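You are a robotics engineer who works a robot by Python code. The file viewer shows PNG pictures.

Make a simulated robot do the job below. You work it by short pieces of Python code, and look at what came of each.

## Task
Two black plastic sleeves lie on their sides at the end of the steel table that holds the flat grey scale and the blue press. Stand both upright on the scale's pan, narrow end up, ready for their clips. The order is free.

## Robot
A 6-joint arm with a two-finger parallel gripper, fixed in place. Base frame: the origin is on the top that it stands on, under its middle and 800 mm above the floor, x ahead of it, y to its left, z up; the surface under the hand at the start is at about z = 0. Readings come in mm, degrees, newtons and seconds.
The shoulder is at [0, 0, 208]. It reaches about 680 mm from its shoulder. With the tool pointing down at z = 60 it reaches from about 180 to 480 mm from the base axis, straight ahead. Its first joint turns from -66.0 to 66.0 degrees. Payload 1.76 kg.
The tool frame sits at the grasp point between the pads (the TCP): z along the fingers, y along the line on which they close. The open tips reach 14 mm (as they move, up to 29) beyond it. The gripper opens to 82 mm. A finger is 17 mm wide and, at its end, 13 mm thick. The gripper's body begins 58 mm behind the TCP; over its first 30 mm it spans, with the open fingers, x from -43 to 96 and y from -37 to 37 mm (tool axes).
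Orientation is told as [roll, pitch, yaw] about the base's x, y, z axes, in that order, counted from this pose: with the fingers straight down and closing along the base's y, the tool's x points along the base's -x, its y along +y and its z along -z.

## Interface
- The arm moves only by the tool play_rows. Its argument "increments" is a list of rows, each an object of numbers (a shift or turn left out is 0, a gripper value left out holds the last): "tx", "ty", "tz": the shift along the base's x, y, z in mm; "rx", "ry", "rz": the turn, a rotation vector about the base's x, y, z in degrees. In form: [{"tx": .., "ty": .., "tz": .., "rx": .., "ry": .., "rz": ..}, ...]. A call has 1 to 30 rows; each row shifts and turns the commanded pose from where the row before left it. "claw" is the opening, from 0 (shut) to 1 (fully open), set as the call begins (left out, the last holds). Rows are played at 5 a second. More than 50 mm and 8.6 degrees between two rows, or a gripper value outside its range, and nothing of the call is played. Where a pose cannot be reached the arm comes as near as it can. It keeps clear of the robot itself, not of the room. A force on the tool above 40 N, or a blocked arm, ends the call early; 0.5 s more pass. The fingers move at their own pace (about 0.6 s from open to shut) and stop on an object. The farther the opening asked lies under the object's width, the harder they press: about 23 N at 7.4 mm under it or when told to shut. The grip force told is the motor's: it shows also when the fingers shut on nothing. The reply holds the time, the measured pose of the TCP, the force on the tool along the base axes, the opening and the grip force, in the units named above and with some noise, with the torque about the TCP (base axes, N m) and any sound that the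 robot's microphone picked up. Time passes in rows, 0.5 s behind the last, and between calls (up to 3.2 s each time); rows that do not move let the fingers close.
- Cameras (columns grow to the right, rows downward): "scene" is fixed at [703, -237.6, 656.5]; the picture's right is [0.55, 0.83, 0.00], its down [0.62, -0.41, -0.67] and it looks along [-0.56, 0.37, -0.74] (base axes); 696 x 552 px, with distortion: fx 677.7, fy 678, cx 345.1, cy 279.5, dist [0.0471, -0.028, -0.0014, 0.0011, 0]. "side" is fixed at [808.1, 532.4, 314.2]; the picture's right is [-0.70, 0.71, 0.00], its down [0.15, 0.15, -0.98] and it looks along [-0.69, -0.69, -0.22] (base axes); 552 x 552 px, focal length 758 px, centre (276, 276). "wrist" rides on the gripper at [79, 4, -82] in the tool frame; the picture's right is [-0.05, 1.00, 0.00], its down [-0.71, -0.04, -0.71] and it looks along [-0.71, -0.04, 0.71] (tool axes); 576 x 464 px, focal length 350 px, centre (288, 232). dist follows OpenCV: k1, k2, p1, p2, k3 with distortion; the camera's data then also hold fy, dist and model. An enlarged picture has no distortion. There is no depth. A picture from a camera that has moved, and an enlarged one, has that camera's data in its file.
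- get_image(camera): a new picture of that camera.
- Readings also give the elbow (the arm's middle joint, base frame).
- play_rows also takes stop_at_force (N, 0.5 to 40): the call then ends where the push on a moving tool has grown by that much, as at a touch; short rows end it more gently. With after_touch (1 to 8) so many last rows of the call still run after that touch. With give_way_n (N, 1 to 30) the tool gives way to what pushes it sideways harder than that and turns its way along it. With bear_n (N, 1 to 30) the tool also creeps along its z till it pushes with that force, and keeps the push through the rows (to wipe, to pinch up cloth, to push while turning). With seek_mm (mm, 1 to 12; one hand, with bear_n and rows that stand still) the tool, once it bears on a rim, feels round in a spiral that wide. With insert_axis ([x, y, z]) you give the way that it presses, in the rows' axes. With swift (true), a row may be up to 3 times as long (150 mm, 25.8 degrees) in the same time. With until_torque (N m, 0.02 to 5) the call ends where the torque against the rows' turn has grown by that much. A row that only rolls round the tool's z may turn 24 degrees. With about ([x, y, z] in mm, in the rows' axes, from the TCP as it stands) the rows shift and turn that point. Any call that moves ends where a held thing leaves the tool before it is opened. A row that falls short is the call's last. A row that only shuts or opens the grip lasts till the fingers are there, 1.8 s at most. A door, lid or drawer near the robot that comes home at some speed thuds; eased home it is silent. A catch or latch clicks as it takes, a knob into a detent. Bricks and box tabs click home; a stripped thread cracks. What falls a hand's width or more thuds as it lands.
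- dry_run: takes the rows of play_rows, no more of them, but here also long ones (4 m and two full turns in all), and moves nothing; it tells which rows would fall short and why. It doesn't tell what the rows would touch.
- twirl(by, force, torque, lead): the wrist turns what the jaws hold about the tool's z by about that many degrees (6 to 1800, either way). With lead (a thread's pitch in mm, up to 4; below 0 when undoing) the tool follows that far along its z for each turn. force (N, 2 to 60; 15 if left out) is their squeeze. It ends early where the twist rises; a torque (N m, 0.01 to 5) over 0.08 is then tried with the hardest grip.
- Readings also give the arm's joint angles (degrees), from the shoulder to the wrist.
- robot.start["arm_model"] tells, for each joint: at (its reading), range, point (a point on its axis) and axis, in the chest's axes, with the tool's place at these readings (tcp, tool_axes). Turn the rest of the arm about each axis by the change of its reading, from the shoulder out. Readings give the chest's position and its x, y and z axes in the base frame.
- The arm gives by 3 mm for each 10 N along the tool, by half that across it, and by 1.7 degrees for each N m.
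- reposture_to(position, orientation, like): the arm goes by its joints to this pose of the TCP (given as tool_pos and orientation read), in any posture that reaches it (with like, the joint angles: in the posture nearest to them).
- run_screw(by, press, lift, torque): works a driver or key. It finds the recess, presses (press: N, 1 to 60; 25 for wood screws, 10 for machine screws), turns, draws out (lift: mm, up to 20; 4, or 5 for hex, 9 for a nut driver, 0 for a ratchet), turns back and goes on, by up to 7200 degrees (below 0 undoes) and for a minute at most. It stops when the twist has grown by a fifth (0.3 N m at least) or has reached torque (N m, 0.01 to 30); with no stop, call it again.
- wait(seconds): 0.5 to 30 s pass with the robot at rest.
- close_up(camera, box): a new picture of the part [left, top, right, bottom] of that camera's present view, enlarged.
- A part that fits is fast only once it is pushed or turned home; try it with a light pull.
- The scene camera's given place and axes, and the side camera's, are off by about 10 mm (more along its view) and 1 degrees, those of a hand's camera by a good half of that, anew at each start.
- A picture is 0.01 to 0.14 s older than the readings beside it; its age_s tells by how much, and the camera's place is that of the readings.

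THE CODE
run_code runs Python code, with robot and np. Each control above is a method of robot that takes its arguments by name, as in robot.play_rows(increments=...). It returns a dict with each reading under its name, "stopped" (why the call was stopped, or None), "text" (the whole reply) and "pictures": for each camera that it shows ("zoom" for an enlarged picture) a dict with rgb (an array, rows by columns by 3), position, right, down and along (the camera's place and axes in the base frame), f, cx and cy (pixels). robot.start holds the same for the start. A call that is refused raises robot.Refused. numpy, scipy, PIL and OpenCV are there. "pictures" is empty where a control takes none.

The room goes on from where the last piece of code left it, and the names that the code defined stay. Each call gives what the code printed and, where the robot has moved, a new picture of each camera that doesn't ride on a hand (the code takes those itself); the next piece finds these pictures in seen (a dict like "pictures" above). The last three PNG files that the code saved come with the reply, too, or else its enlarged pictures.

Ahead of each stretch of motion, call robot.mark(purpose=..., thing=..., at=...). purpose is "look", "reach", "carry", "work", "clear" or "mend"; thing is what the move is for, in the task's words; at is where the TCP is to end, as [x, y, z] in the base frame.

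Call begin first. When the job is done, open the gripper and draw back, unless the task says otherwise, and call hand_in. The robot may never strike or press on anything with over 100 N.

Request:
begin()

```text
The code runs in /workdir/runs/start0.
t: 0.0
tool_pos: [217.3, 201.2, 279.0]
orientation: [0.0, 0.0, -0.1]
force: [-0.5, -0.4, 0.0]
ft_torque: [0.02, -0.02, 0.02]
opening: 81.6
finger_force: 0.1
joint angles: [-42.8, 5.8, 0.0, 81.1, 0.3, 93.0, 42.4]
elbow: [36.3, 32.0, 436.0]
chest position: [0.1, 0.2, 206.5]
chest axes: [[1.0, -0.0002, 0.0], [0.0002, 1.0, 0.0], [0.0, 0.0, 1.0]]
at 0 s; pictures: scene, side
```

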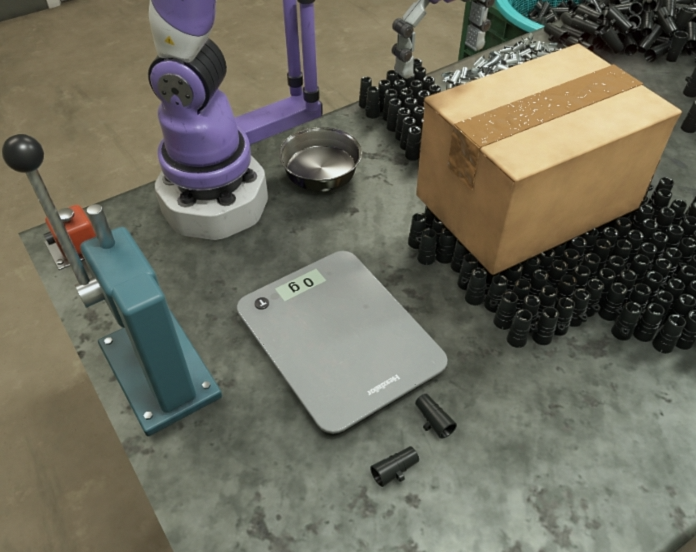

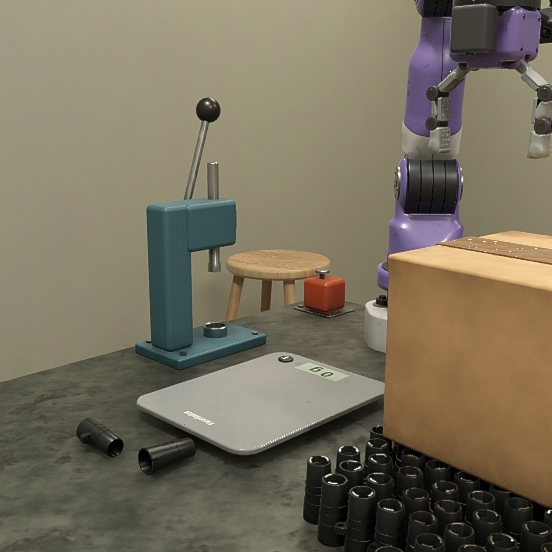

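```python
print(robot.start.keys())
print(robot.start['arm_model'])
for k,v in robot.start['pictures'].items():
    print(k,{a:b for a,b in v.items() if a!='rgb'})
z1=robot.close_up(camera='scene',box=[355,380,475,500])
z2=robot.close_up(camera='side',box=[65,380,205,520])
w=robot.get_image(camera='wrist')
print(z1['text'],z2['text'],w['text'])
from PIL import Image
Image.fromarray(z1['pictures']['zoom']['rgb']).save('z1.png')
Image.fromarray(z2['pictures']['zoom']['rgb']).save('z2.png')
Image.fromarray(w['pictures']['wrist']['rgb']).save('w.png')
for z in (z1,z2): print({a:b for a,b in z['pictures']['zoom'].items() if a!='rgb'}, z['pictures']['zoom']['rgb'].shape)
```

```text
dict_keys(['stopped', 'text', 't', 'tool_pos', 'orientation', 'force', 'ft_torque', 'opening', 'finger_force', 'joint angles', 'elbow', 'chest position', 'chest axes', 'pictures', 'arm_model'])
{'at': [-42.78, 5.8, 0.0, 81.14, 0.35, 93.05, 42.44], 'range': [[-64.0, 64.0], [-84.0, 118.0], [0.0, 0.0], [2.0, 147.0], [-84.0, 84.0], [-115.0, 115.0], [-172.0, 172.0]], 'point': [[0.0, 0.0, -108.0], [0.0, 0.0, 0.0], [5.1, 4.7, 68.8], [35.2, 32.6, 226.7], [179.3, 165.9, 262.0], [217.4, 200.7, 264.8], [217.4, 200.7, 203.8]], 'axis': [[0.0, 0.0, -1.0], [-0.6791, 0.734, 0.0], [0.0, 0.0, 0.0], [-0.6791, 0.734, 0.0], [0.0391, 0.0362, -0.9986], [-0.6747, 0.7381, 0.0003], [-0.0001, 0.0003, -1.0]], 'slides': [False, False, False, False, False, False, False], 'tcp': [217.4, 200.8, 70.4], 'tool_axes': [[-1.0, 0.0001, 0.0001], [0.0001, 1.0, 0.0003], [-0.0001, 0.0003, -1.0]]}
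scene {'position': array([ 703. , -237.6,  656.5]), 'right': array([0.5512, 0.8344, 0.    ]), 'down': array([ 0.6214, -0.4105, -0.6673]), 'along': array([-0.5568,  0.3678, -0.7448]), 'f': 677.7, 'cx': 345.1, 'cy': 279.5, 'fy': 678.0, 'dist': array([ 0.0471, -0.028 , -0.0014,  0.0011,  0.    ]), 'model': 'radial', 'age_s': 0.09}
wrist {'position': array([139.9, 204.4, 359.9]), 'right': array([ 0.0537,  0.9986, -0.0015]), 'down': array([ 0.7055, -0.0369,  0.7077]), 'along': array([ 0.7067, -0.0391, -0.7065]), 'f': 349.6, 'cx': 288.0, 'cy': 232.0, 'age_s': 0.025}
side {'position': array([808.1, 532.4, 314.2]), 'right': array([-0.704 ,  0.7102,  0.    ]), 'down': array([ 0.1529,  0.1516, -0.9766]), 'along': array([-0.6936, -0.6875, -0.2153]), 'f': 758.3, 'cx': 276.0, 'cy': 276.0, 'age_s': 0.075}
4.60 times; it has an f, cx and cy of its own 3.94 times; it has an f, cx and cy of its own taken
{'position': array([ 703. , -237.6,  656.5]), 'right': array([0.5512, 0.8344, 0.    ]), 'down': array([ 0.6214, -0.4105, -0.6673]), 'along': array([-0.5568,  0.3678, -0.7448]), 'f': 3116.7, 'cx': 27.7, 'cy': -461.3, 'age_s': 0.09} (549, 696, 3)
{'position': array([808.1, 532.4, 314.2]), 'right': array([-0.704 ,  0.7102,  0.    ]), 'down': array([ 0.1529,  0.1516, -0.9766]), 'along': array([-0.6936, -0.6875, -0.2153]), 'f': 2989.9, 'cx': 831.9, 'cy': -410.1, 'age_s': 0.075} (552, 552, 3)
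at 0 s; pictures: z1.png, z2.png, w.png
```

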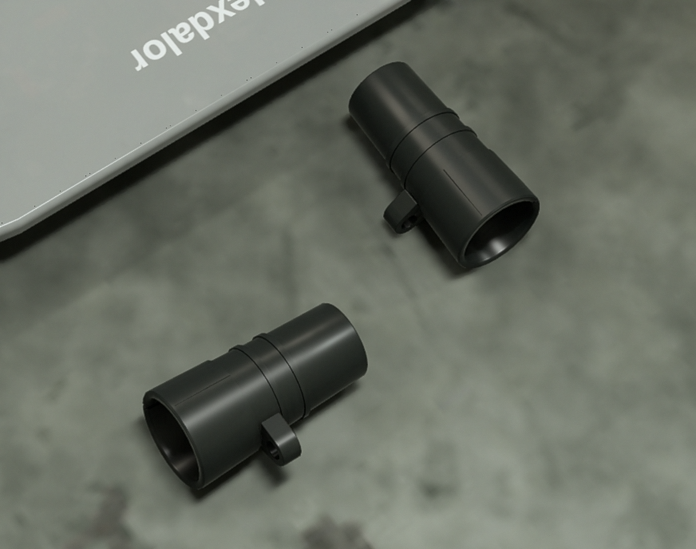

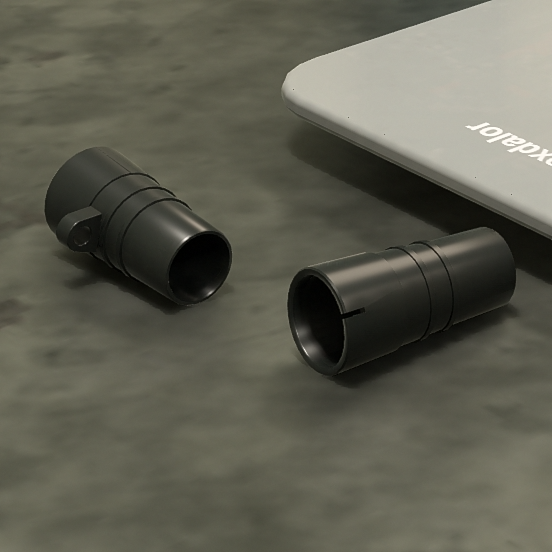

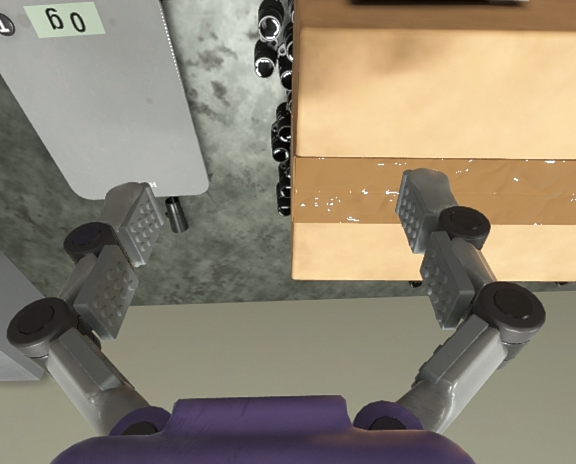

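```python
import cv2
P=robot.start['pictures']
def ray(c,u,v):
    if 'dist' in c:
        K=np.array([[c['f'],0,c['cx']],[0,c.get('fy',c['f']),c['cy']],[0,0,1]])
        x,y=cv2.undistortPoints(np.array([[[u,v]]],float),K,np.array(c['dist']))[0,0]
    else:
        x=(u-c['cx'])/c['f'];y=(v-c['cy'])/c['f']
    d=c['right']*x+c['down']*y+c['along']
    return np.array(c['position']),d/np.linalg.norm(d)
def onz(c,u,v,z):
    o,d=ray(c,u,v);return o+d*(z-o[2])/d[2]
def tri(*rs):
    A=np.zeros((3,3));b=np.zeros(3)
    for o,d in rs:
        M=np.eye(3)-np.outer(d,d);A+=M;b+=M@o
    p=np.linalg.solve(A,b)
    return p,[np.linalg.norm(np.cross(p-o,d)) for o,d in rs]
def proj(c,p):
    q=np.array(p,float)-c['position'];x=q@c['right']/(q@c['along']);y=q@c['down']/(q@c['along'])
    if 'dist' in c:
        k1,k2,p1,p2,k3=c['dist'];r2=x*x+y*y;s=1+k1*r2+k2*r2*r2
        x,y=x*s+2*p1*x*y+p2*(r2+2*x*x),y*s+p1*(r2+2*y*y)+2*p2*x*y
    return np.stack([x*c['f']+c['cx'],y*c.get('fy',c['f'])+c['cy']],-1)
np.set_printoptions(precision=2,suppress=True)
Z1=z1['pictures']['zoom'];Z2=z2['pictures']['zoom']
print('A wide',tri(ray(Z1,501,232),ray(Z2,317,321)))
print('A narrow',tri(ray(Z1,382,92),ray(Z2,494,268)))
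print('B wide',tri(ray(Z1,172,440),ray(Z2,82,190)))
print('B narrow',tri(ray(Z1,342,343),ray(Z2,200,268)))
for n,p in [('Aw',(501,232)),('An',(382,92)),('Bw',(172,440)),('Bn',(342,343))]: print(n,onz(Z1,*p,11))
for n,p in [('Aw',(317,321)),('An',(494,268)),('Bw',(82,190)),('Bn',(200,268))]: print(n,onz(Z2,*p,11))
S=P['scene'];D=P['side']
print('T',tri(ray(S,262,303),ray(D,286,358.5),ray(P['wrist'],2,24)))
print('logo',tri(ray(Z1,135,60),ray(Z2,473,125)))
print('knob',tri(ray(S,23,153),ray(D,208,109)))
print('box corner',tri(ray(S,516,181),ray(D,388,256)))
for p in [(237,302),(347,250),(450,362),(330,436)]: print('scale',onz(S,*p,18))
for p in [(425,98),(516,181),(682,110),(579,44)]: print('box',onz(S,*p,185))
for p in [(148,432),(221,392),(98,340)]: print('press base',onz(S,*p,12))
print('press top',tri(ray(S,130,311),ray(D,148,207)),tri(ray(S,163,296),ray(D,175,210)))
z3=robot.close_up(camera='scene',box=[220,230,470,450]);z4=robot.close_up(camera='side',box=[120,280,400,560-8])
z5=robot.close_up(camera='side',box=[290,420,420,550])
for i,z in enumerate((z3,z4,z5)): Image.fromarray(z['pictures']['zoom']['rgb']).save(f'a{i}.png')
```

```text
A wide (array([469.09,  45.14,  28.29]), [np.float64(1.5931548543322032), np.float64(1.5931548543322205)])
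A narrow (array([423.41,  46.82,  25.31]), [np.float64(1.026826219425323), np.float64(1.0268262194252926)])
B wide (array([469.65, -45.99,  29.78]), [np.float64(1.5921950580533972), np.float64(1.5921950580533417)])
B narrow (array([469.19,   0.25,  25.05]), [np.float64(0.8928466675423583), np.float64(0.8928466675424083)])
Aw [461.01  53.77  11.  ]
An [416.    53.85  11.  ]
Bw [461.   -39.55  11.  ]
Bn [463.06   5.96  11.  ]
Aw [450.9   16.45  11.  ]
An [405.93  23.32  11.  ]
Bw [449.59 -83.27  11.  ]
Bn [453.99 -25.16  11.  ]
T (array([213.49, -36.62,  35.27]), [np.float64(2.9012335293828926), np.float64(3.3143700715958913), np.float64(3.4652119663333396)])
logo (array([390.29,  -0.87,  35.8 ]), [np.float64(1.6785372207614224), np.float64(1.6785372207615814)])
knob (array([ 183.1 , -208.42,  312.06]), [np.float64(2.510365160731361), np.float64(2.5103651607313653)])
box corner (array([353.2 , 200.73, 208.06]), [np.float64(1.597297141646173), np.float64(1.5972971416462898)])
scale [183.48 -53.48  18.  ]
scale [183.58 108.51  18.  ]
scale [396.74 107.83  18.  ]
scale [400.41 -56.72  18.  ]
box [156.2  240.43 185.  ]
box [333.38 225.23 185.  ]
box [345.9  475.54 185.  ]
box [170.94 487.52 185.  ]
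press base [ 287.04 -213.02   12.  ]
press base [ 285.11 -126.67   12.  ]
press base [ 140.74 -214.83   12.  ]
press top (array([ 292.08, -187.89,  203.09]), [np.float64(0.35788694376935826), np.float64(0.3578869437692667)]) (array([ 282.78, -154.64,  198.92]), [np.float64(4.604001528056261), np.float64(4.60400152805617)])
at 0 s; pictures: a0.png, a1.png, a2.png
```

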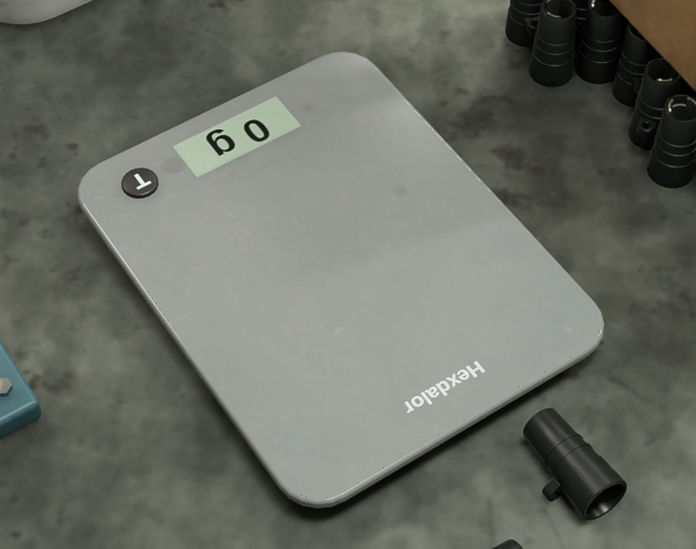

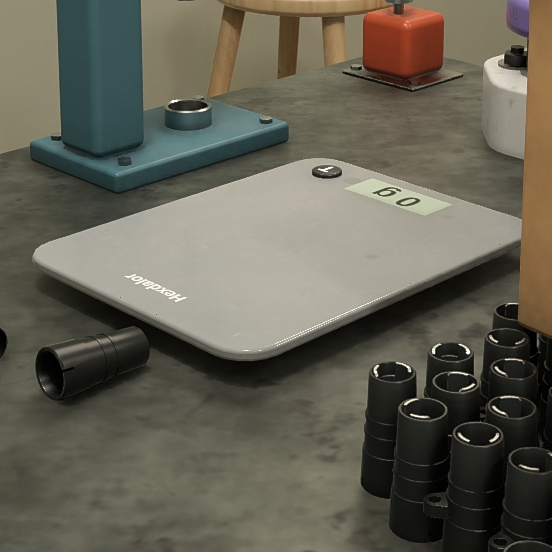

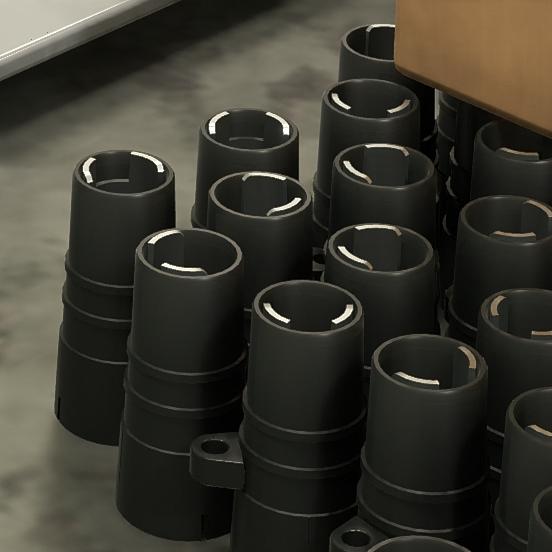

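```python
def zoom(cam,box,name=None):
    z=robot.close_up(camera=cam,box=list(box))['pictures']['zoom']
    if name: Image.fromarray(z['rgb']).save(name)
    return z
G1=zoom('side',[382,0,552,170],'a0.png')
G2=zoom('scene',[370,0,510,111],'a1.png')
G3=zoom('scene',[120,110,300,253],'a2.png')
T0=np.array(robot.start['tool_pos'])
for G in (G1,G2):
    print([proj(G,T0+np.array(d)) for d in [(0,-41,0),(0,-41,-14),(0,41,0),(0,41,-14)]])
print(proj(G3,[0,0,0]),proj(G3,[0,0,50]),proj(G3,[0,0,100]))
```

```text
[array([210.21, 485.18]), array([207.74, 536.79]), array([493.33, 497.23]), array([489.26, 553.48])]
[array([188.86, 349.65]), array([184.27, 409.59]), array([494.41, 235.86]), array([485.7 , 294.96])]
[355.81 390.33] [335.37 286.29] [313.23 173.57]
at 0 s; pictures: a0.png, a1.png, a2.png
```

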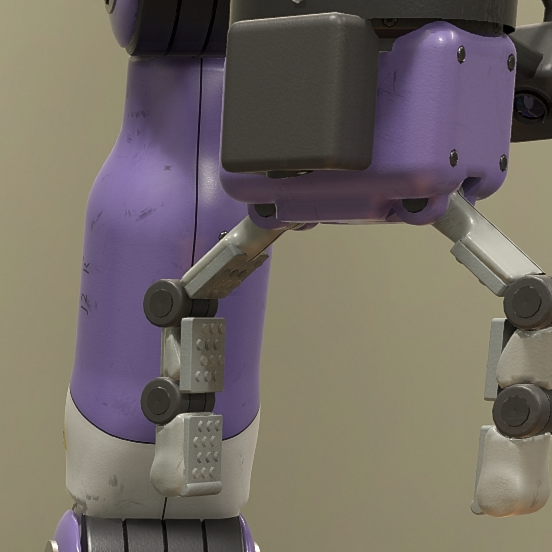

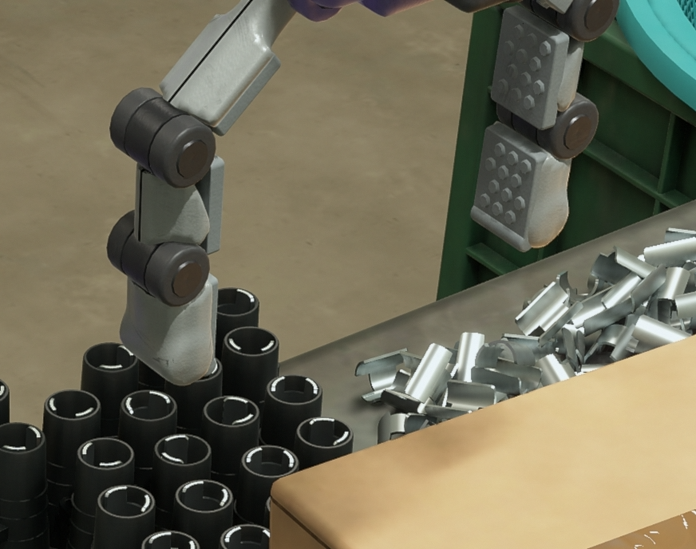

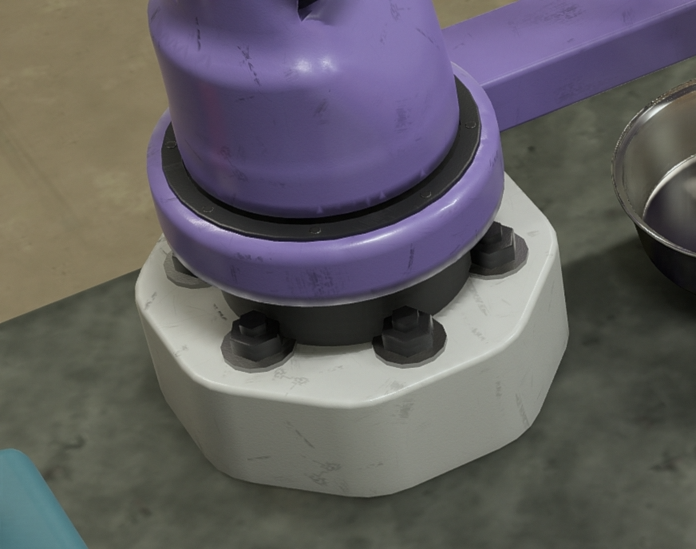

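```python
H1=zoom('scene',[235,245,351,337],'a0.png')
H2=zoom('side',[268,320,360,412],'a1.png')
H3=zoom('wrist',[0,0,120,97],'a2.png')
print(H3['rgb'].shape)
```

```text
(464, 576, 3)
at 0 s; pictures: a0.png, a1.png, a2.png
```

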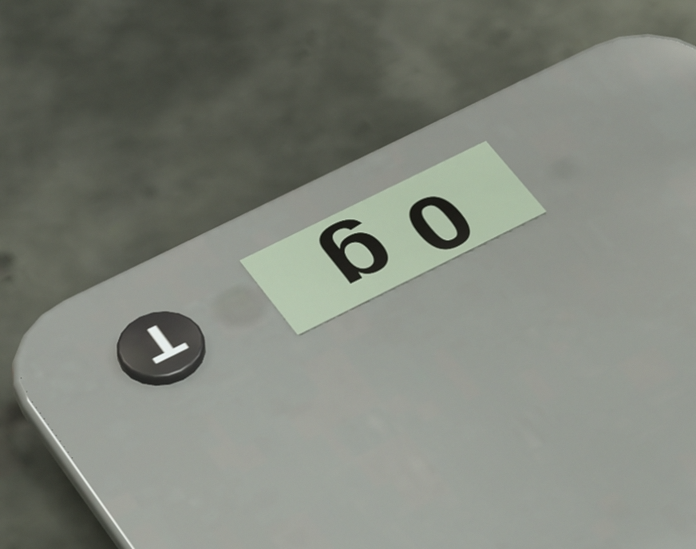

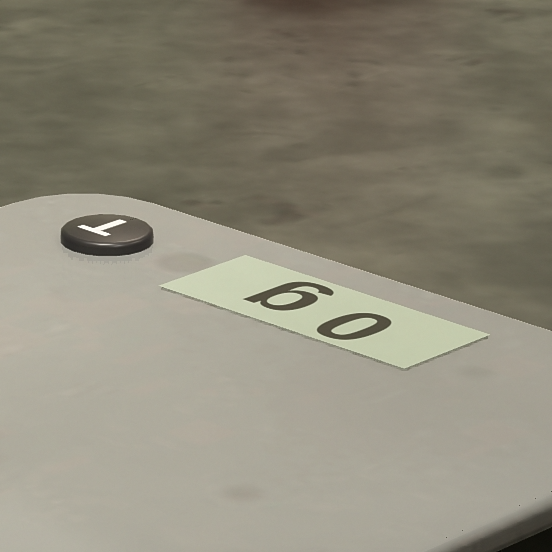

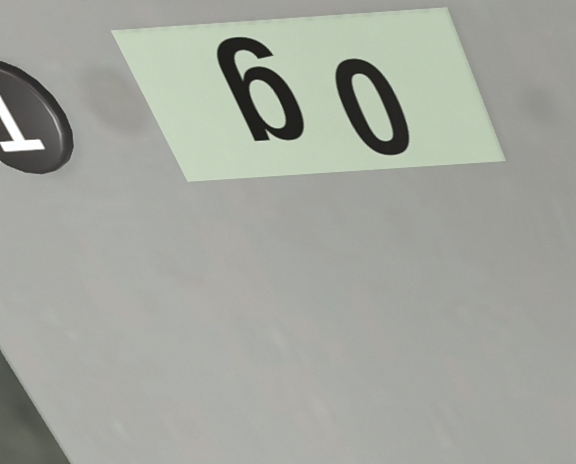

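```python
H4=zoom('wrist',[85,170,215,275],'a0.png')
H5=zoom('wrist',[375,160,505,265],'a1.png')
H6=zoom('wrist',[280,10,576,290],'a2.png')
for h in (H3,H4,H5,H6): print({a:b for a,b in h.items() if a!='rgb'})
```

```text
{'position': array([139.9, 204.4, 359.9]), 'right': array([ 0.05,  1.  , -0.  ]), 'down': array([ 0.71, -0.04,  0.71]), 'along': array([ 0.71, -0.04, -0.71]), 'f': 1672.1, 'cx': 1377.6, 'cy': 1109.8, 'age_s': 0.025}
{'position': array([139.9, 204.4, 359.9]), 'right': array([ 0.05,  1.  , -0.  ]), 'down': array([ 0.71, -0.04,  0.71]), 'along': array([ 0.71, -0.04, -0.71]), 'f': 1544.7, 'cx': 897.8, 'cy': 274.0, 'age_s': 0.025}
{'position': array([139.9, 204.4, 359.9]), 'right': array([ 0.05,  1.  , -0.  ]), 'down': array([ 0.71, -0.04,  0.71]), 'along': array([ 0.71, -0.04, -0.71]), 'f': 1544.7, 'cx': -383.7, 'cy': 318.2, 'age_s': 0.025}
{'position': array([139.9, 204.4, 359.9]), 'right': array([ 0.05,  1.  , -0.  ]), 'down': array([ 0.71, -0.04,  0.71]), 'along': array([ 0.71, -0.04, -0.71]), 'f': 579.3, 'cx': 98.7, 'cy': 367.9, 'age_s': 0.025}
at 0 s; pictures: a0.png, a1.png, a2.png
```

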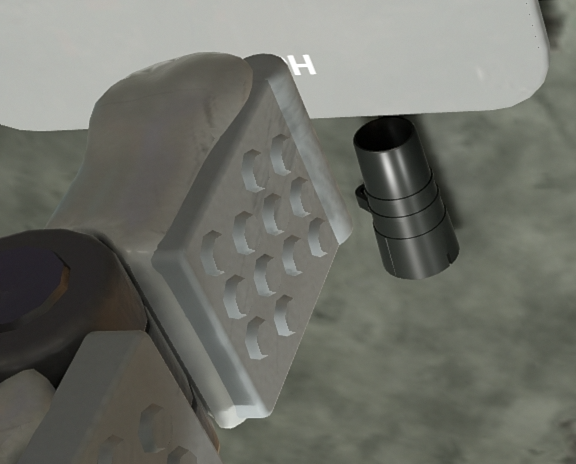

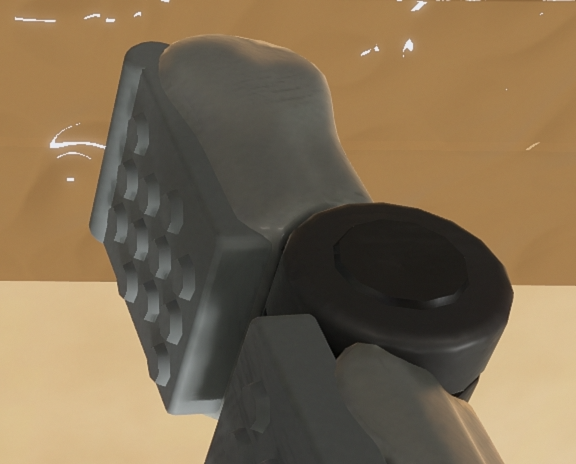

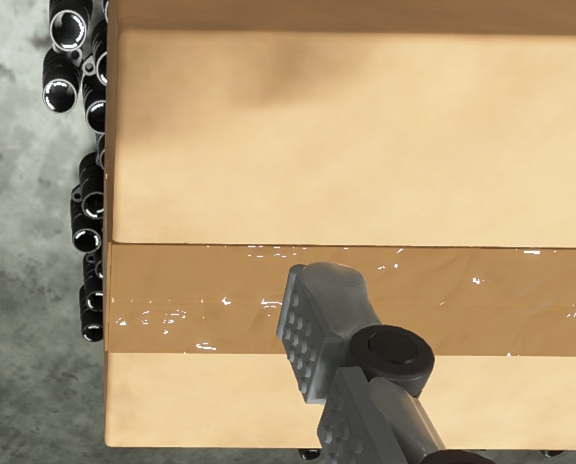

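```python
from scipy.spatial.transform import Rotation as Ro
from scipy.optimize import least_squares
R0=np.diag([-1.,1,-1])
def Rtool(o): return Ro.from_euler('xyz',o,degrees=True).as_matrix()@R0
def corr(c,e):
    # e: shift(3) and rot(3, deg) in the camera's own axes
    M=np.stack([c['right'],c['down'],c['along']],1)
    M2=M@Ro.from_rotvec(np.radians(e[3:])).as_matrix()
    d=dict(c);d['position']=c['position']+M@e[:3];d['right'],d['down'],d['along']=M2.T
    return d
obs=[]
def ob(n,k,c,u,v,s=1.5): obs.append((n,k,{a:b for a,b in c.items() if a!='rgb'},np.array([u,v],float),s))
for n,a,b,c in [('d1',(240,261),(246,255),(111,30.5)),('d2',(486.5,141),(490,335.5),(447,7)),('d3',(546,212),(406,368),(506,160.5)),('d4',(299,334.5),(159,286),(188,182))]:
    ob(n,0,H1,*a);ob(n,1,H2,*b);ob(n,2,H3,*c)
ob('logo',0,Z1,137,71,2);ob('logo',1,Z2,467,127,2)
ob('Aw',0,Z1,501,232,2);ob('Aw',1,Z2,317,321,2)
ob('An',2,H4,384,134,1.5);ob('An',0,Z1,382,92,5);ob('An',1,Z2,494,268,5)
ob('Bw',0,Z1,172,440,2);ob('Bw',1,Z2,82,190,6)
ob('Bn',0,Z1,342,343,5);ob('Bn',1,Z2,200,268,2)
ob('pm',1,G1,205,452,2);ob('pm',2,H4,269,241,4)
ob('pp',0,G2,506,183,2);ob('pp',2,H5,150.3,248.4,4)
ob('bx',0,S,516,181,1.2);ob('bx',1,D,388,256,1.2);ob('bx',2,H6,104,446,3)
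ob('by',0,G2,274,484,5);ob('by',2,H6,115,29,5)
for i,p in enumerate([(252,320),(405,314),(494,229)]): ob(f'bolt{i}',0,G3,*p,2)
for i,p in enumerate([(218,470),(373,497),(517,440),(568,340)]): ob(f'foot{i}',0,G3,*p,5)
init={'d1':(190,-10,18),'d2':(190,50,18),'d3':(220,50,18),'d4':(220,-10,18),'logo':(380,0,18),'Aw':(461,50,11),'An':(416,50,11),'Bw':(461,-40,11),'Bn':(461,6,11),'pm':(217,160,277),'pp':(217,242,277),'bx':(340,210,190),'by':(160,220,190),
'bolt0':(40,-40,60),'bolt1':(50,10,60),'bolt2':(10,50,60),'foot0':(30,-60,0),'foot1':(60,-30,0),'foot2':(60,30,0),'foot3':(30,60,0)}
def solveBA(extra=None):
    names=list(init)
    def res(x):
        E=x[:18].reshape(3,6);X=dict(zip(names,x[18:].reshape(-1,3)))
        r=[E[0]/[7,7,12,.7,.7,.7],E[1]/[7,7,12,.7,.7,.7],E[2]/[4,4,6,.4,.4,.4]]
        for n,k,c,uv,s in obs: r.append((proj(corr(c,E[k]),X[n])-uv)/s)
        zs=np.array([X[n][2] for n in('d1','d2','d3','d4','logo')]);r.append((zs-zs.mean())/.3)
        m=(X['pm']+X['pp'])/2;r.append((m-[217.4,201,276.5])/[.5,.5,1.5]);r.append((X['pp']-X['pm']-[0,82.5,0])/[.5,1,.5])
        r.append([(X['Aw'][2]-11.8)/.7,(X['Bw'][2]-11.8)/.7,(X['An'][2]-X['Bn'][2])/.5,(X['Aw'][2]-X['Bw'][2])/.2])
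        c=X['bolt0']+X['bolt2']-X['bolt1'];r.append(c[:2]/.5);r.append([(X['bolt0'][2]-X['bolt1'][2])/.1,(X['bolt2'][2]-X['bolt1'][2])/.1])
        F=np.array([X[f'foot{i}'] for i in range(4)]);rr=np.hypot(F[:,0],F[:,1]);r.append(F[:,2]/.3);r.append((rr-rr.mean())/1)
        if extra: r+=extra(X,E)
        return np.concatenate(r)
    s=least_squares(res,np.r_[np.zeros(18),np.array([init[n] for n in names],float).ravel()])
    return s.x[:18].reshape(3,6),dict(zip(names,s.x[18:].reshape(-1,3))),s
E,X,s=solveBA()
print(E,s.cost)
sd=np.sqrt(np.diag(np.linalg.inv(s.jac.T@s.jac)))[18:].reshape(-1,3)
for (n,p),d in zip(X.items(),sd): print(n,p,d)
for n,k,c,uv,sg in obs: print(n,k,proj(corr(c,E[k]),X[n])-uv,end='; ')
Sc=corr(S,E[0]);Dc=corr(D,E[1]);zp=X['d1'][2]
for p in [(233,300),(347,246),(453,362),(328,439)]: print('scale',onz(Sc,*p,zp))
for p in [(425,98),(516,181),(682,110),(579,44)]: print('box',onz(Sc,*p,X['bx'][2]))
for p in [(148,432),(221,392),(98,340)]: print('press base',onz(Sc,*p,12))
print('press top',tri(ray(Sc,130,311),ray(Dc,148,207)),tri(ray(Sc,163,296),ray(Dc,165,210)),'knob',tri(ray(Sc,23,153),ray(Dc,208,109)))
for p in [(523,315),(478,272),(428,235),(634,303),(678,318),(508,297)]: print('stock',onz(Sc,*p,47))
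```

```text
[[ 0.72  5.25 -1.16 -0.52 -0.31  0.2 ]
 [ 1.04  4.36 -5.13 -0.67 -0.12 -0.03]
 [ 4.71 -0.02  3.47  0.21  0.04  0.02]] 7.057331504684635
d1 [202.75 -15.62  18.2 ] [1.44 1.09 0.93]
d2 [202.56  44.38  18.05] [1.29 0.96 0.89]
d3 [226.42  44.48  18.12] [1.3  1.   0.87]
d4 [226.8  -15.48  18.24] [1.44 1.13 0.91]
logo [392.19  -5.79  18.14] [1.56 1.63 0.85]
Aw [470.59  41.57  11.84] [1.71 1.77 0.49]
An [423.76  43.16   8.25] [1.81 1.59 0.9 ]
Bw [470.3  -50.49  11.86] [1.85 2.01 0.49]
Bn [470.42  -4.     8.29] [1.87 2.05 0.87]
pm [217.26 159.36 276.61] [0.54 0.6  1.13]
pp [217.37 242.39 277.  ] [0.53 0.63 1.17]
bx [353.29 200.25 195.42] [1.39 1.14 1.18]
by [185.16 211.59 195.54] [1.14 1.16 1.72]
bolt0 [ 23.35 -46.27  56.75] [1.54 1.01 2.42]
bolt1 [50.   -0.69 56.75] [2.41 1.52 2.43]
bolt2 [26.69 45.71 56.75] [1.47 1.01 2.42]
foot0 [ 24.95 -70.91  -0.01] [3.45 1.43 0.3 ]
foot1 [ 68.15 -31.44  -0.  ] [2.13 1.87 0.3 ]
foot2 [70.96 24.44 -0.  ] [2.22 2.17 0.3 ]
foot3 [34.75 66.29  0.  ] [3.5  1.77 0.3 ]
d1 0 [ 0.08 -0.3 ]; d1 1 [-0.38  0.38]; d1 2 [-0.   -0.17]; d2 0 [-0.34  0.42]; d2 1 [ 0.51 -0.72]; d2 2 [0.19 0.29]; d3 0 [ 0.69 -0.73]; d3 1 [-0.68  0.3 ]; d3 2 [-0.34 -0.28]; d4 0 [-0.14  0.41]; d4 1 [0.21 0.15]; d4 2 [ 0.08 -0.1 ]; logo 0 [ 0.01 -0.28]; logo 1 [-0.25  0.03]; Aw 0 [0.32 0.54]; Aw 1 [ 0.42 -0.69]; An 2 [0.08 0.17]; An 0 [-1.68 -2.19]; An 1 [-1.05  0.97]; Bw 0 [-0.07  0.73]; Bw 1 [6.65 2.21]; Bn 0 [-1.   -2.54]; Bn 1 [-0.35  0.37]; pm 1 [ 0.97 -0.51]; pm 2 [0.12 1.75]; pp 0 [0.43 0.64]; pp 2 [-0.57 -1.54]; bx 0 [ 0.04 -0.68]; bx 1 [-0.49  0.27]; bx 2 [ 0.57 -0.54]; by 0 [-4.14  0.4 ]; by 2 [3.75 2.14]; bolt0 0 [-0.69  0.11]; bolt1 0 [ 0.69 -0.15]; bolt2 0 [-0.71  0.19]; foot0 0 [ 0.76 -1.25]; foot1 0 [-0.03 -0.29]; foot2 0 [-0.15 -0.19]; foot3 0 [ 1.72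 -0.06]; scale [190.22 -67.08  18.2 ]
scale [190.99  98.89  18.2 ]
scale [408.81  97.7   18.2 ]
scale [411.67 -70.79  18.2 ]
box [185.04 213.03 195.42]
box [354.09 199.45 195.42]
box [367.68 436.03 195.42]
box [201.57 446.11 195.42]
press base [ 296.88 -222.21   12.  ]
press base [ 295.46 -136.63   12.  ]
press base [ 152.11 -224.16   12.  ]
press top (array([ 289.68, -194.2 ,  188.09]), [np.float64(0.1408409710768624), np.float64(0.14084097107681584)]) (array([ 288.73, -163.  ,  187.41]), [np.float64(0.13256450977365833), np.float64(0.13256450977366993)]) knob (array([ 178.67, -214.63,  298.55]), [np.float64(1.0081787120493406), np.float64(1.0081787120493535)])
stock [416.21 189.16  47.  ]
stock [338.   190.13  47.  ]
stock [255.15 179.18  47.  ]
stock [472.91 305.89  47.  ]
stock [514.51 329.15  47.  ]
stock [387.   193.24  47.  ]
at 0 s; pictures: none, as the robot has not moved
```

```python
K1=zoom('scene',[400,385,476,445],'a0.png')
K2=zoom('scene',[358,436,434,496],'a1.png')
K3=zoom('side',[380,0,552,330],'a2.png')
am=robot.start['arm_model']
idx=[0,1,3,4,5,6]
AT=np.array(am['at'])[idx];RG=np.array(am['range'])[idx]
PT=np.array(am['point'])[idx]+[0,0,208];AX=np.array(am['axis'])[idx];AX/=np.linalg.norm(AX,axis=1)[:,None]
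TCP0=np.array(am['tcp'])+[0,0,208];RT0=Ro.from_matrix(np.array(am['tool_axes']).T).as_matrix()
def fk(q,full=False):
    R=np.eye(3);t=np.zeros(3);pts=[];axs=[]
    Rs=Ro.from_rotvec(AX*np.radians(q-AT)[:,None]).as_matrix()
    for i in range(6):
        pts.append(R@PT[i]+t);axs.append(R@AX[i])
        t=R@(PT[i]-Rs[i]@PT[i])+t;R=R@Rs[i]
    p=R@TCP0+t
    return (p,R@RT0,np.array(pts),np.array(axs)) if full else (p,R@RT0)
def jac(q):
    p,R,pts,axs=fk(q,True)
    return np.vstack([np.cross(axs,p-pts).T,200*axs.T])*np.pi/180,p,R
def ik(p,R,q0,it=60):
    q=np.array(q0,float)
    for _ in range(it):
        J,pp,RR=jac(q)
        e=np.r_[p-pp,200*Ro.from_matrix(R@RR.T).as_rotvec()]
        if np.linalg.norm(e)<.02: break
        dq=J.T@np.linalg.solve(J@J.T+.003*np.eye(6),e)
        dq*=min(1,20/np.abs(dq).max())
        q=np.clip(q+dq,RG[:,0],RG[:,1])
    return q,np.linalg.norm(e)
rng=np.random.default_rng(0)
def ikall(p,R,n=10):
    out=[]
    for i in range(n):
        q0=np.array([rng.uniform(-30,30),rng.uniform(10,70),rng.uniform(40,130),rng.uniform(-60,60),rng.uniform(-50,90),rng.uniform(-160,160)])
        q,e=ik(p,R,q0,40)
        if e<.1 and not any(np.abs(q-o).max()<2 for o in out): out.append(q)
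    return out
def ori(head,tilt,camup):
    # tool z leans by tilt from straight down toward heading; camup: tool x on the upper side
    h=np.array([np.cos(np.radians(head)),np.sin(np.radians(head)),0]);t=np.radians(tilt)
    z=h*np.sin(t)-np.array([0,0,1])*np.cos(t);x=h*np.cos(t)+np.array([0,0,1])*np.sin(t)
    if not camup:x=-x
    return np.stack([x,np.cross(z,x),z],1)
print(np.linalg.norm(PT[4]-TCP0))
for nm,g,hd in (('A',np.array([436,42.7,10]),-2),('B',np.array([470.4,-16,10]),-90)):
    for cu,als in ((False,(15,20,25,30,35,45)),(True,(40,45,50,55))):
        for al in als:
            R=ori(hd,al,cu);print(nm,cu,al,[(np.round(q),round(np.linalg.svd(jac(q)[0])[1][-1],2)) for q in ikall(g-22*R[:,2],R)])
```

```text
194.40002572016294
A False 15 [(array([-7., 43., 87.,  3., 35.,  7.]), np.float64(1.29))]
A False 20 [(array([-8., 40., 94.,  4., 26.,  7.]), np.float64(1.37))]
A False 25 [(array([ -8.,  38., 100.,   5.,  18.,   8.]), np.float64(1.44))]
A False 30 [(array([ -9.,  37., 105.,   6.,   9.,   9.]), np.float64(1.5))]
A False 35 [(array([-10.,  36., 110.,   7.,  -0.,  10.]), np.float64(1.54))]
A False 45 [(array([-11.,  37., 118.,  10., -19.,  13.]), np.float64(1.27))]
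A True 40 [(array([ -11.,   36.,  114.,    8.,   -9., -169.]), np.float64(1.46))]
A True 45 [(array([ -11.,   37.,  118.,   10.,  -19., -167.]), np.float64(1.27))]
A True 50 [(array([ -13.,   39.,  121.,   13.,  -28., -165.]), np.float64(1.08))]
A True 55 [(array([ -14.,   41.,  123.,   16.,  -37., -161.]), np.float64(0.89))]
B False 15 []
B False 20 []
B False 25 []
B False 30 []
B False 35 []
B False 45 []
B True 40 []
B True 45 []
B True 50 []
B True 55 []
at 0 s; pictures: a0.png, a1.png, a2.png
```

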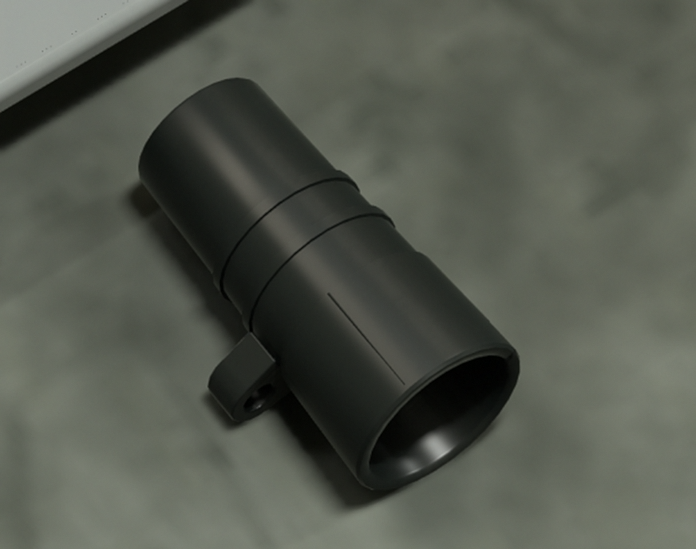

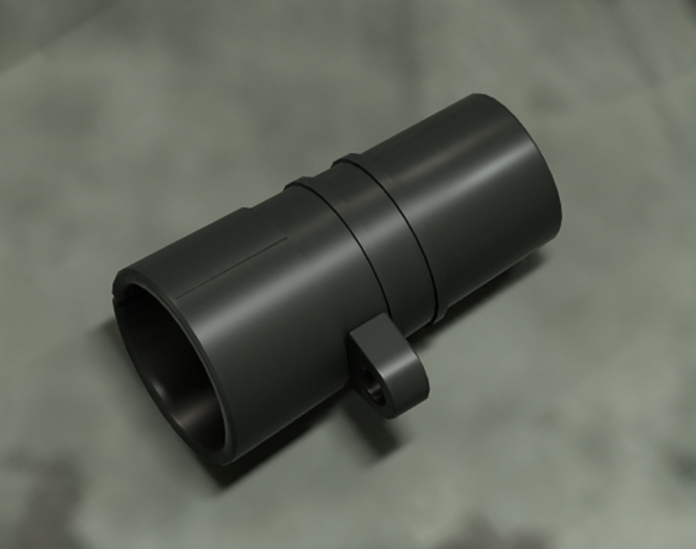

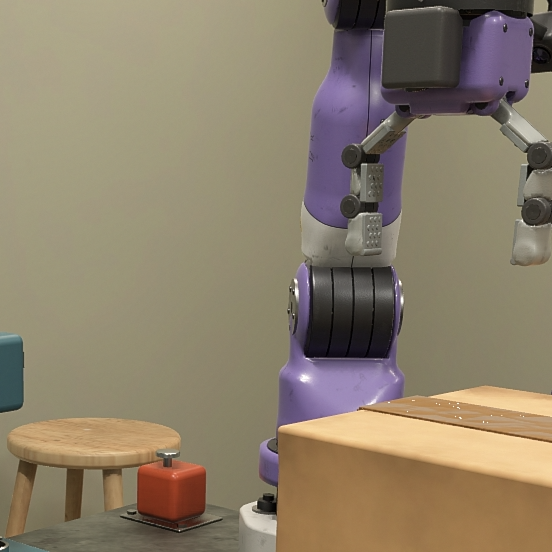

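```python
import time
t0=time.time()
g=np.array([470.4,-16,10])
for al in (15,20,25,30,35,40):
    for be in (0,2,4,6,8,10,12,14,17):
        R=Ro.from_euler('y',-be,degrees=True).as_matrix()@ori(-90,al,False)
        q,e=ik(g-24*R[:,2],R,[-10,60,40,40,60,70],100)
        if e<.1: print('B',al,be,np.round(q),round(np.linalg.svd(jac(q)[0])[1][-1],2))
print(time.time()-t0)
for tilt in (55,60,65):
    for xp in (260,290,320,360):
        for hd in (-150,-120,-90,-60,-30,0,30,60,90,120,150,180):
            R=ori(hd,tilt,True);sol=ikall(np.array([xp,15,53])-24*R[:,2],R,5)
            if sol: print(tilt,xp,hd,[(np.round(q).tolist(),round(float(np.linalg.svd(jac(q)[0])[1][-1]),2)) for q in sol])
print(time.time()-t0)
```

```text
B 15 4 [-9. 68. 41. 39. 65. 63.] 0.26
B 15 6 [-9. 63. 49. 33. 60. 70.] 0.49
B 15 8 [-9. 60. 55. 29. 55. 74.] 0.64
B 15 10 [-8. 58. 60. 27. 51. 77.] 0.76
B 15 12 [-8. 55. 65. 25. 47. 80.] 0.86
B 15 14 [-8. 54. 69. 24. 44. 82.] 0.95
B 15 17 [-8. 51. 74. 22. 38. 84.] 1.05
B 20 6 [-12.  68.  42.  46.  60.  61.] 0.27
B 20 8 [-12.  64.  50.  40.  56.  68.] 0.48
B 20 10 [-12.  61.  56.  36.  51.  73.] 0.62
B 20 12 [-12.  58.  61.  34.  48.  76.] 0.74
B 20 14 [-12.  56.  66.  32.  44.  79.] 0.84
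B 20 17 [-12.  54.  71.  30.  39.  82.] 0.96
B 25 8 [-15.  70.  41.  53.  57.  59.] 0.25
B 25 10 [-15.  65.  50.  47.  52.  66.] 0.45
B 25 12 [-15.  62.  56.  43.  48.  71.] 0.59
B 25 14 [-15.  60.  61.  41.  45.  75.] 0.71
B 25 17 [-15.  57.  67.  38.  39.  80.] 0.84
B 30 10 [-18.  73.  38.  61.  53.  56.] 0.18
B 30 12 [-18.  68.  48.  54.  49.  65.] 0.4
B 30 14 [-18.  65.  54.  50.  45.  70.] 0.54
B 30 17 [-18.  61.  61.  47.  40.  76.] 0.7
B 35 14 [-20.  72.  43.  62.  46.  62.] 0.31
B 35 17 [-20.  67.  53.  56.  41.  71.] 0.52
B 40 17 [-23.  76.  39.  68.  43.  61.] 0.24
0.7718009948730469
55 260 -90 [([-45.0, 47.0, 100.0, 73.0, 53.0, -98.0], 0.93)]
55 260 -60 [([-55.0, 34.0, 130.0, 59.0, 30.0, -90.0], 1.54)]
55 260 60 [([51.0, 31.0, 136.0, -57.0, 24.0, 89.0], 1.6)]
55 260 90 [([41.0, 44.0, 107.0, -68.0, 48.0, 95.0], 1.1)]
55 260 180 [([-3.0, 63.0, 60.0, 6.0, 112.0, -4.0], 0.94)]
55 290 -90 [([-42.0, 53.0, 89.0, 79.0, 52.0, -108.0], 0.79)]
55 290 -60 [([-50.0, 36.0, 123.0, 60.0, 28.0, -97.0], 1.48)]
55 290 60 [([45.0, 34.0, 129.0, -59.0, 22.0, 96.0], 1.56)]
55 290 90 [([38.0, 49.0, 97.0, -73.0, 48.0, 104.0], 0.96)]
55 320 -60 [([-46.0, 40.0, 115.0, 62.0, 26.0, -103.0], 1.41)]
55 320 -30 [([-44.0, 28.0, 143.0, 53.0, -7.0, -107.0], 1.19)]
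55 320 30 [([37.0, 26.0, 147.0, -51.0, -14.0, 109.0], 1.01)]
55 320 60 [([41.0, 37.0, 121.0, -59.0, 21.0, 103.0], 1.5)]
55 320 90 [([35.0, 55.0, 85.0, -79.0, 47.0, 114.0], 0.79)]
55 360 -60 [([-40.0, 45.0, 104.0, 63.0, 25.0, -112.0], 1.28)]
55 360 -30 [([-37.0, 31.0, 133.0, 50.0, -9.0, -117.0], 1.32)]
55 360 30 [([30.0, 29.0, 137.0, -47.0, -15.0, 120.0], 1.16)]
55 360 60 [([36.0, 42.0, 109.0, -60.0, 20.0, 111.0], 1.38)]
60 260 -90 [([-47.0, 53.0, 96.0, 80.0, 53.0, -103.0], 0.85)]
60 260 -60 [([-58.0, 39.0, 128.0, 63.0, 31.0, -88.0], 1.5)]
60 260 60 [([54.0, 37.0, 134.0, -61.0, 25.0, 86.0], 1.58)]
60 260 90 [([43.0, 49.0, 104.0, -74.0, 49.0, 98.0], 1.03)]
60 290 -60 [([-53.0, 41.0, 121.0, 65.0, 28.0, -95.0], 1.45)]
60 290 60 [([48.0, 39.0, 127.0, -63.0, 22.0, 93.0], 1.54)]
60 290 90 [([40.0, 54.0, 93.0, -80.0, 47.0, 107.0], 0.89)]
60 320 -60 [([-48.0, 44.0, 114.0, 66.0, 26.0, -102.0], 1.38)]
60 320 -30 [([-48.0, 34.0, 143.0, 59.0, -8.0, -98.0], 1.18)]
60 320 60 [([43.0, 42.0, 120.0, -64.0, 20.0, 100.0], 1.48)]
60 360 -60 [([-43.0, 49.0, 102.0, 68.0, 24.0, -111.0], 1.26)]
60 360 -30 [([-40.0, 36.0, 134.0, 56.0, -11.0, -109.0], 1.28)]
60 360 30 [([34.0, 34.0, 137.0, -55.0, -18.0, 111.0], 1.11)]
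60 360 60 [([38.0, 46.0, 108.0, -65.0, 19.0, 109.0], 1.36)]
65 260 -60 [([-60.0, 44.0, 125.0, 67.0, 32.0, -87.0], 1.46)]
65 260 60 [([56.0, 42.0, 132.0, -65.0, 26.0, 84.0], 1.55)]
65 260 90 [([44.0, 55.0, 100.0, -81.0, 49.0, 101.0], 0.95)]
65 290 60 [([50.0, 44.0, 125.0, -67.0, 23.0, 91.0], 1.51)]
65 320 -60 [([-50.0, 49.0, 112.0, 71.0, 25.0, -100.0], 1.35)]
65 320 -30 [([-52.0, 41.0, 143.0, 65.0, -9.0, -90.0], 1.19)]
65 320 30 [([46.0, 41.0, 147.0, -66.0, -16.0, 89.0], 0.99)]
65 320 60 [([46.0, 47.0, 118.0, -69.0, 20.0, 98.0], 1.45)]
65 360 -60 [([-44.0, 53.0, 100.0, 72.0, 23.0, -110.0], 1.23)]
65 360 -30 [([-43.0, 42.0, 133.0, 63.0, -13.0, -102.0], 1.27)]
65 360 30 [([37.0, 41.0, 137.0, -62.0, -20.0, 102.0], 1.09)]
65 360 60 [([40.0, 51.0, 107.0, -70.0, 18.0, 107.0], 1.34)]
7.046081781387329
at 0 s; pictures: none, as the robot has not moved
```

```python
arcs=[('A',0,0,K1,[(140,175),(141,150),(160,118),(195,89),(232,78),(250,81)]),
('A',1,0,K1,[(515,350),(519,372),(505,405),(470,446),(420,479),(380,490),(360,480)]),
('B',0,0,K2,[(474,94),(495,100),(525,130),(550,175),(561,215),(556,237)]),
('B',1,0,K2,[(122,270),(113,290),(120,335),(145,390),(185,442),(220,464)]),
('A',1,1,Z2,[(305,268),(291,285),(288,310),(296,345),(315,369),(332,375)]),
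('A',0,1,Z2,[(485,227),(502,238),(514,265),(515,290),(508,303)]),
('B',0,1,Z2,[(210,232),(228,241),(232,260),(222,286),(200,303),(183,305),(169,292),(168,272),(180,247)]),
('B',1,1,Z2,[(97,147),(75,156),(54,178),(45,205),(50,228)]),
('A',0,2,H4,[(354,138),(365,122),(390,115),(412,124),(405,143),(378,152)]),
('A',1,2,H4,[(459,255),(448,270),(420,279),(395,277),(385,268)])]
def circ(c,a,r,n=180):
    a=a/np.linalg.norm(a);u=np.cross(a,[0.3,0.2,1.0] if abs(a[2])<.8 else [1.,0,0]);u/=np.linalg.norm(u);v=np.cross(a,u)
    t=np.linspace(0,2*np.pi,n+1)[:,None];return c+r*(np.cos(t)*u+np.sin(t)*v)
def pdist(poly,pts):
    pts=np.array(pts,float);a=poly[:-1];d=poly[1:]-a
    t=np.clip(((pts[:,None]-a)*d).sum(2)/(d*d).sum(1),0,1);e=pts[:,None]-a-t[...,None]*d
    n=np.linalg.norm(e,axis=2);i=n.argmin(1);k=np.arange(len(pts))
    return n[k,i]*np.sign(d[i,0]*e[k,i,1]-d[i,1]*e[k,i,0])
obs[:]=[o for o in obs if o[0] not in('Aw','An','Bw','Bn')]
init.update({k:tuple(v) for k,v in X.items()});init['rad']=(9.3,11.5,46.5)
def extra(X,E):
    r=[]
    for n,w,k,c,pts in arcs:
        a=X[n+'w']-X[n+'n'];r.append(pdist(proj(corr(c,E[k]),circ(X[n+'nw'[w]],a,X['rad'][w])),pts)/1.5)
    r.append([(np.linalg.norm(X[n+'w']-X[n+'n'])-X['rad'][2])/.1 for n in 'AB'])
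    return r
E,X,s=solveBA(extra)
print(E,s.cost)
for n in('An','Aw','Bn','Bw','rad','d1','logo'):print(n,X[n])
for n in 'AB':
    a=X[n+'w']-X[n+'n'];print(n,np.degrees(np.arctan2(a[1],a[0])),np.degrees(np.arcsin(a[2]/np.linalg.norm(a))))
def overlay(c,k,items,name):
    im=c['rgb'].copy();cc=corr(c,E[k])
    for pl in items: cv2.polylines(im,[np.round(proj(cc,pl)*8).astype(np.int32)],False,(255,60,60),1,cv2.LINE_AA,3)
    Image.fromarray(im).save(name)
def sl(pn,pw):
    a=(pw-pn)/np.linalg.norm(pw-pn)
    return [circ(pn,a,X['rad'][0]),circ(pw,a,X['rad'][1]),circ(pn+18*a,a,11),circ(pn+25*a,a,11.2)]
overlay(K1,0,sl(X['An'],X['Aw']),'a0.png');overlay(K2,0,sl(X['Bn'],X['Bw']),'a1.png');overlay(Z2,1,sl(X['An'],X['Aw'])+sl(X['Bn'],X['Bw']),'a2.png')
Sc=corr(S,E[0])
for z in (100,50,0,-50): print(z,onz(Sc,240,122,z),onz(Sc,313,100,z))
```

```text
[[ 2.2   5.74 -0.61 -0.48 -0.41  0.18]
 [ 1.97  4.   -4.4  -0.69 -0.17 -0.03]
 [ 4.94 -0.17  3.73  0.14 -0.06  0.09]] 16.463615929376846
An [423.2   42.97   8.97]
Aw [470.08  41.73  11.83]
Bn [470.55  -3.07   8.85]
Bw [470.17 -49.82  11.87]
rad [ 8.78 11.61 46.92]
d1 [202.74 -15.51  18.43]
logo [392.13  -5.48  18.41]
A -1.519620144944146 3.4902020636424007
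B -90.46722405585813 3.6867419963214494
100 [-19.99  63.6  100.  ] [ -8.76 173.48 100.  ]
50 [-85.8   90.89  50.  ] [-73.56 210.71  50.  ]
0 [-151.62  118.19    0.  ] [-138.36  247.94    0.  ]
-50 [-217.44  145.48  -50.  ] [-203.17  285.16  -50.  ]
at 0 s; pictures: a0.png, a1.png, a2.png
```

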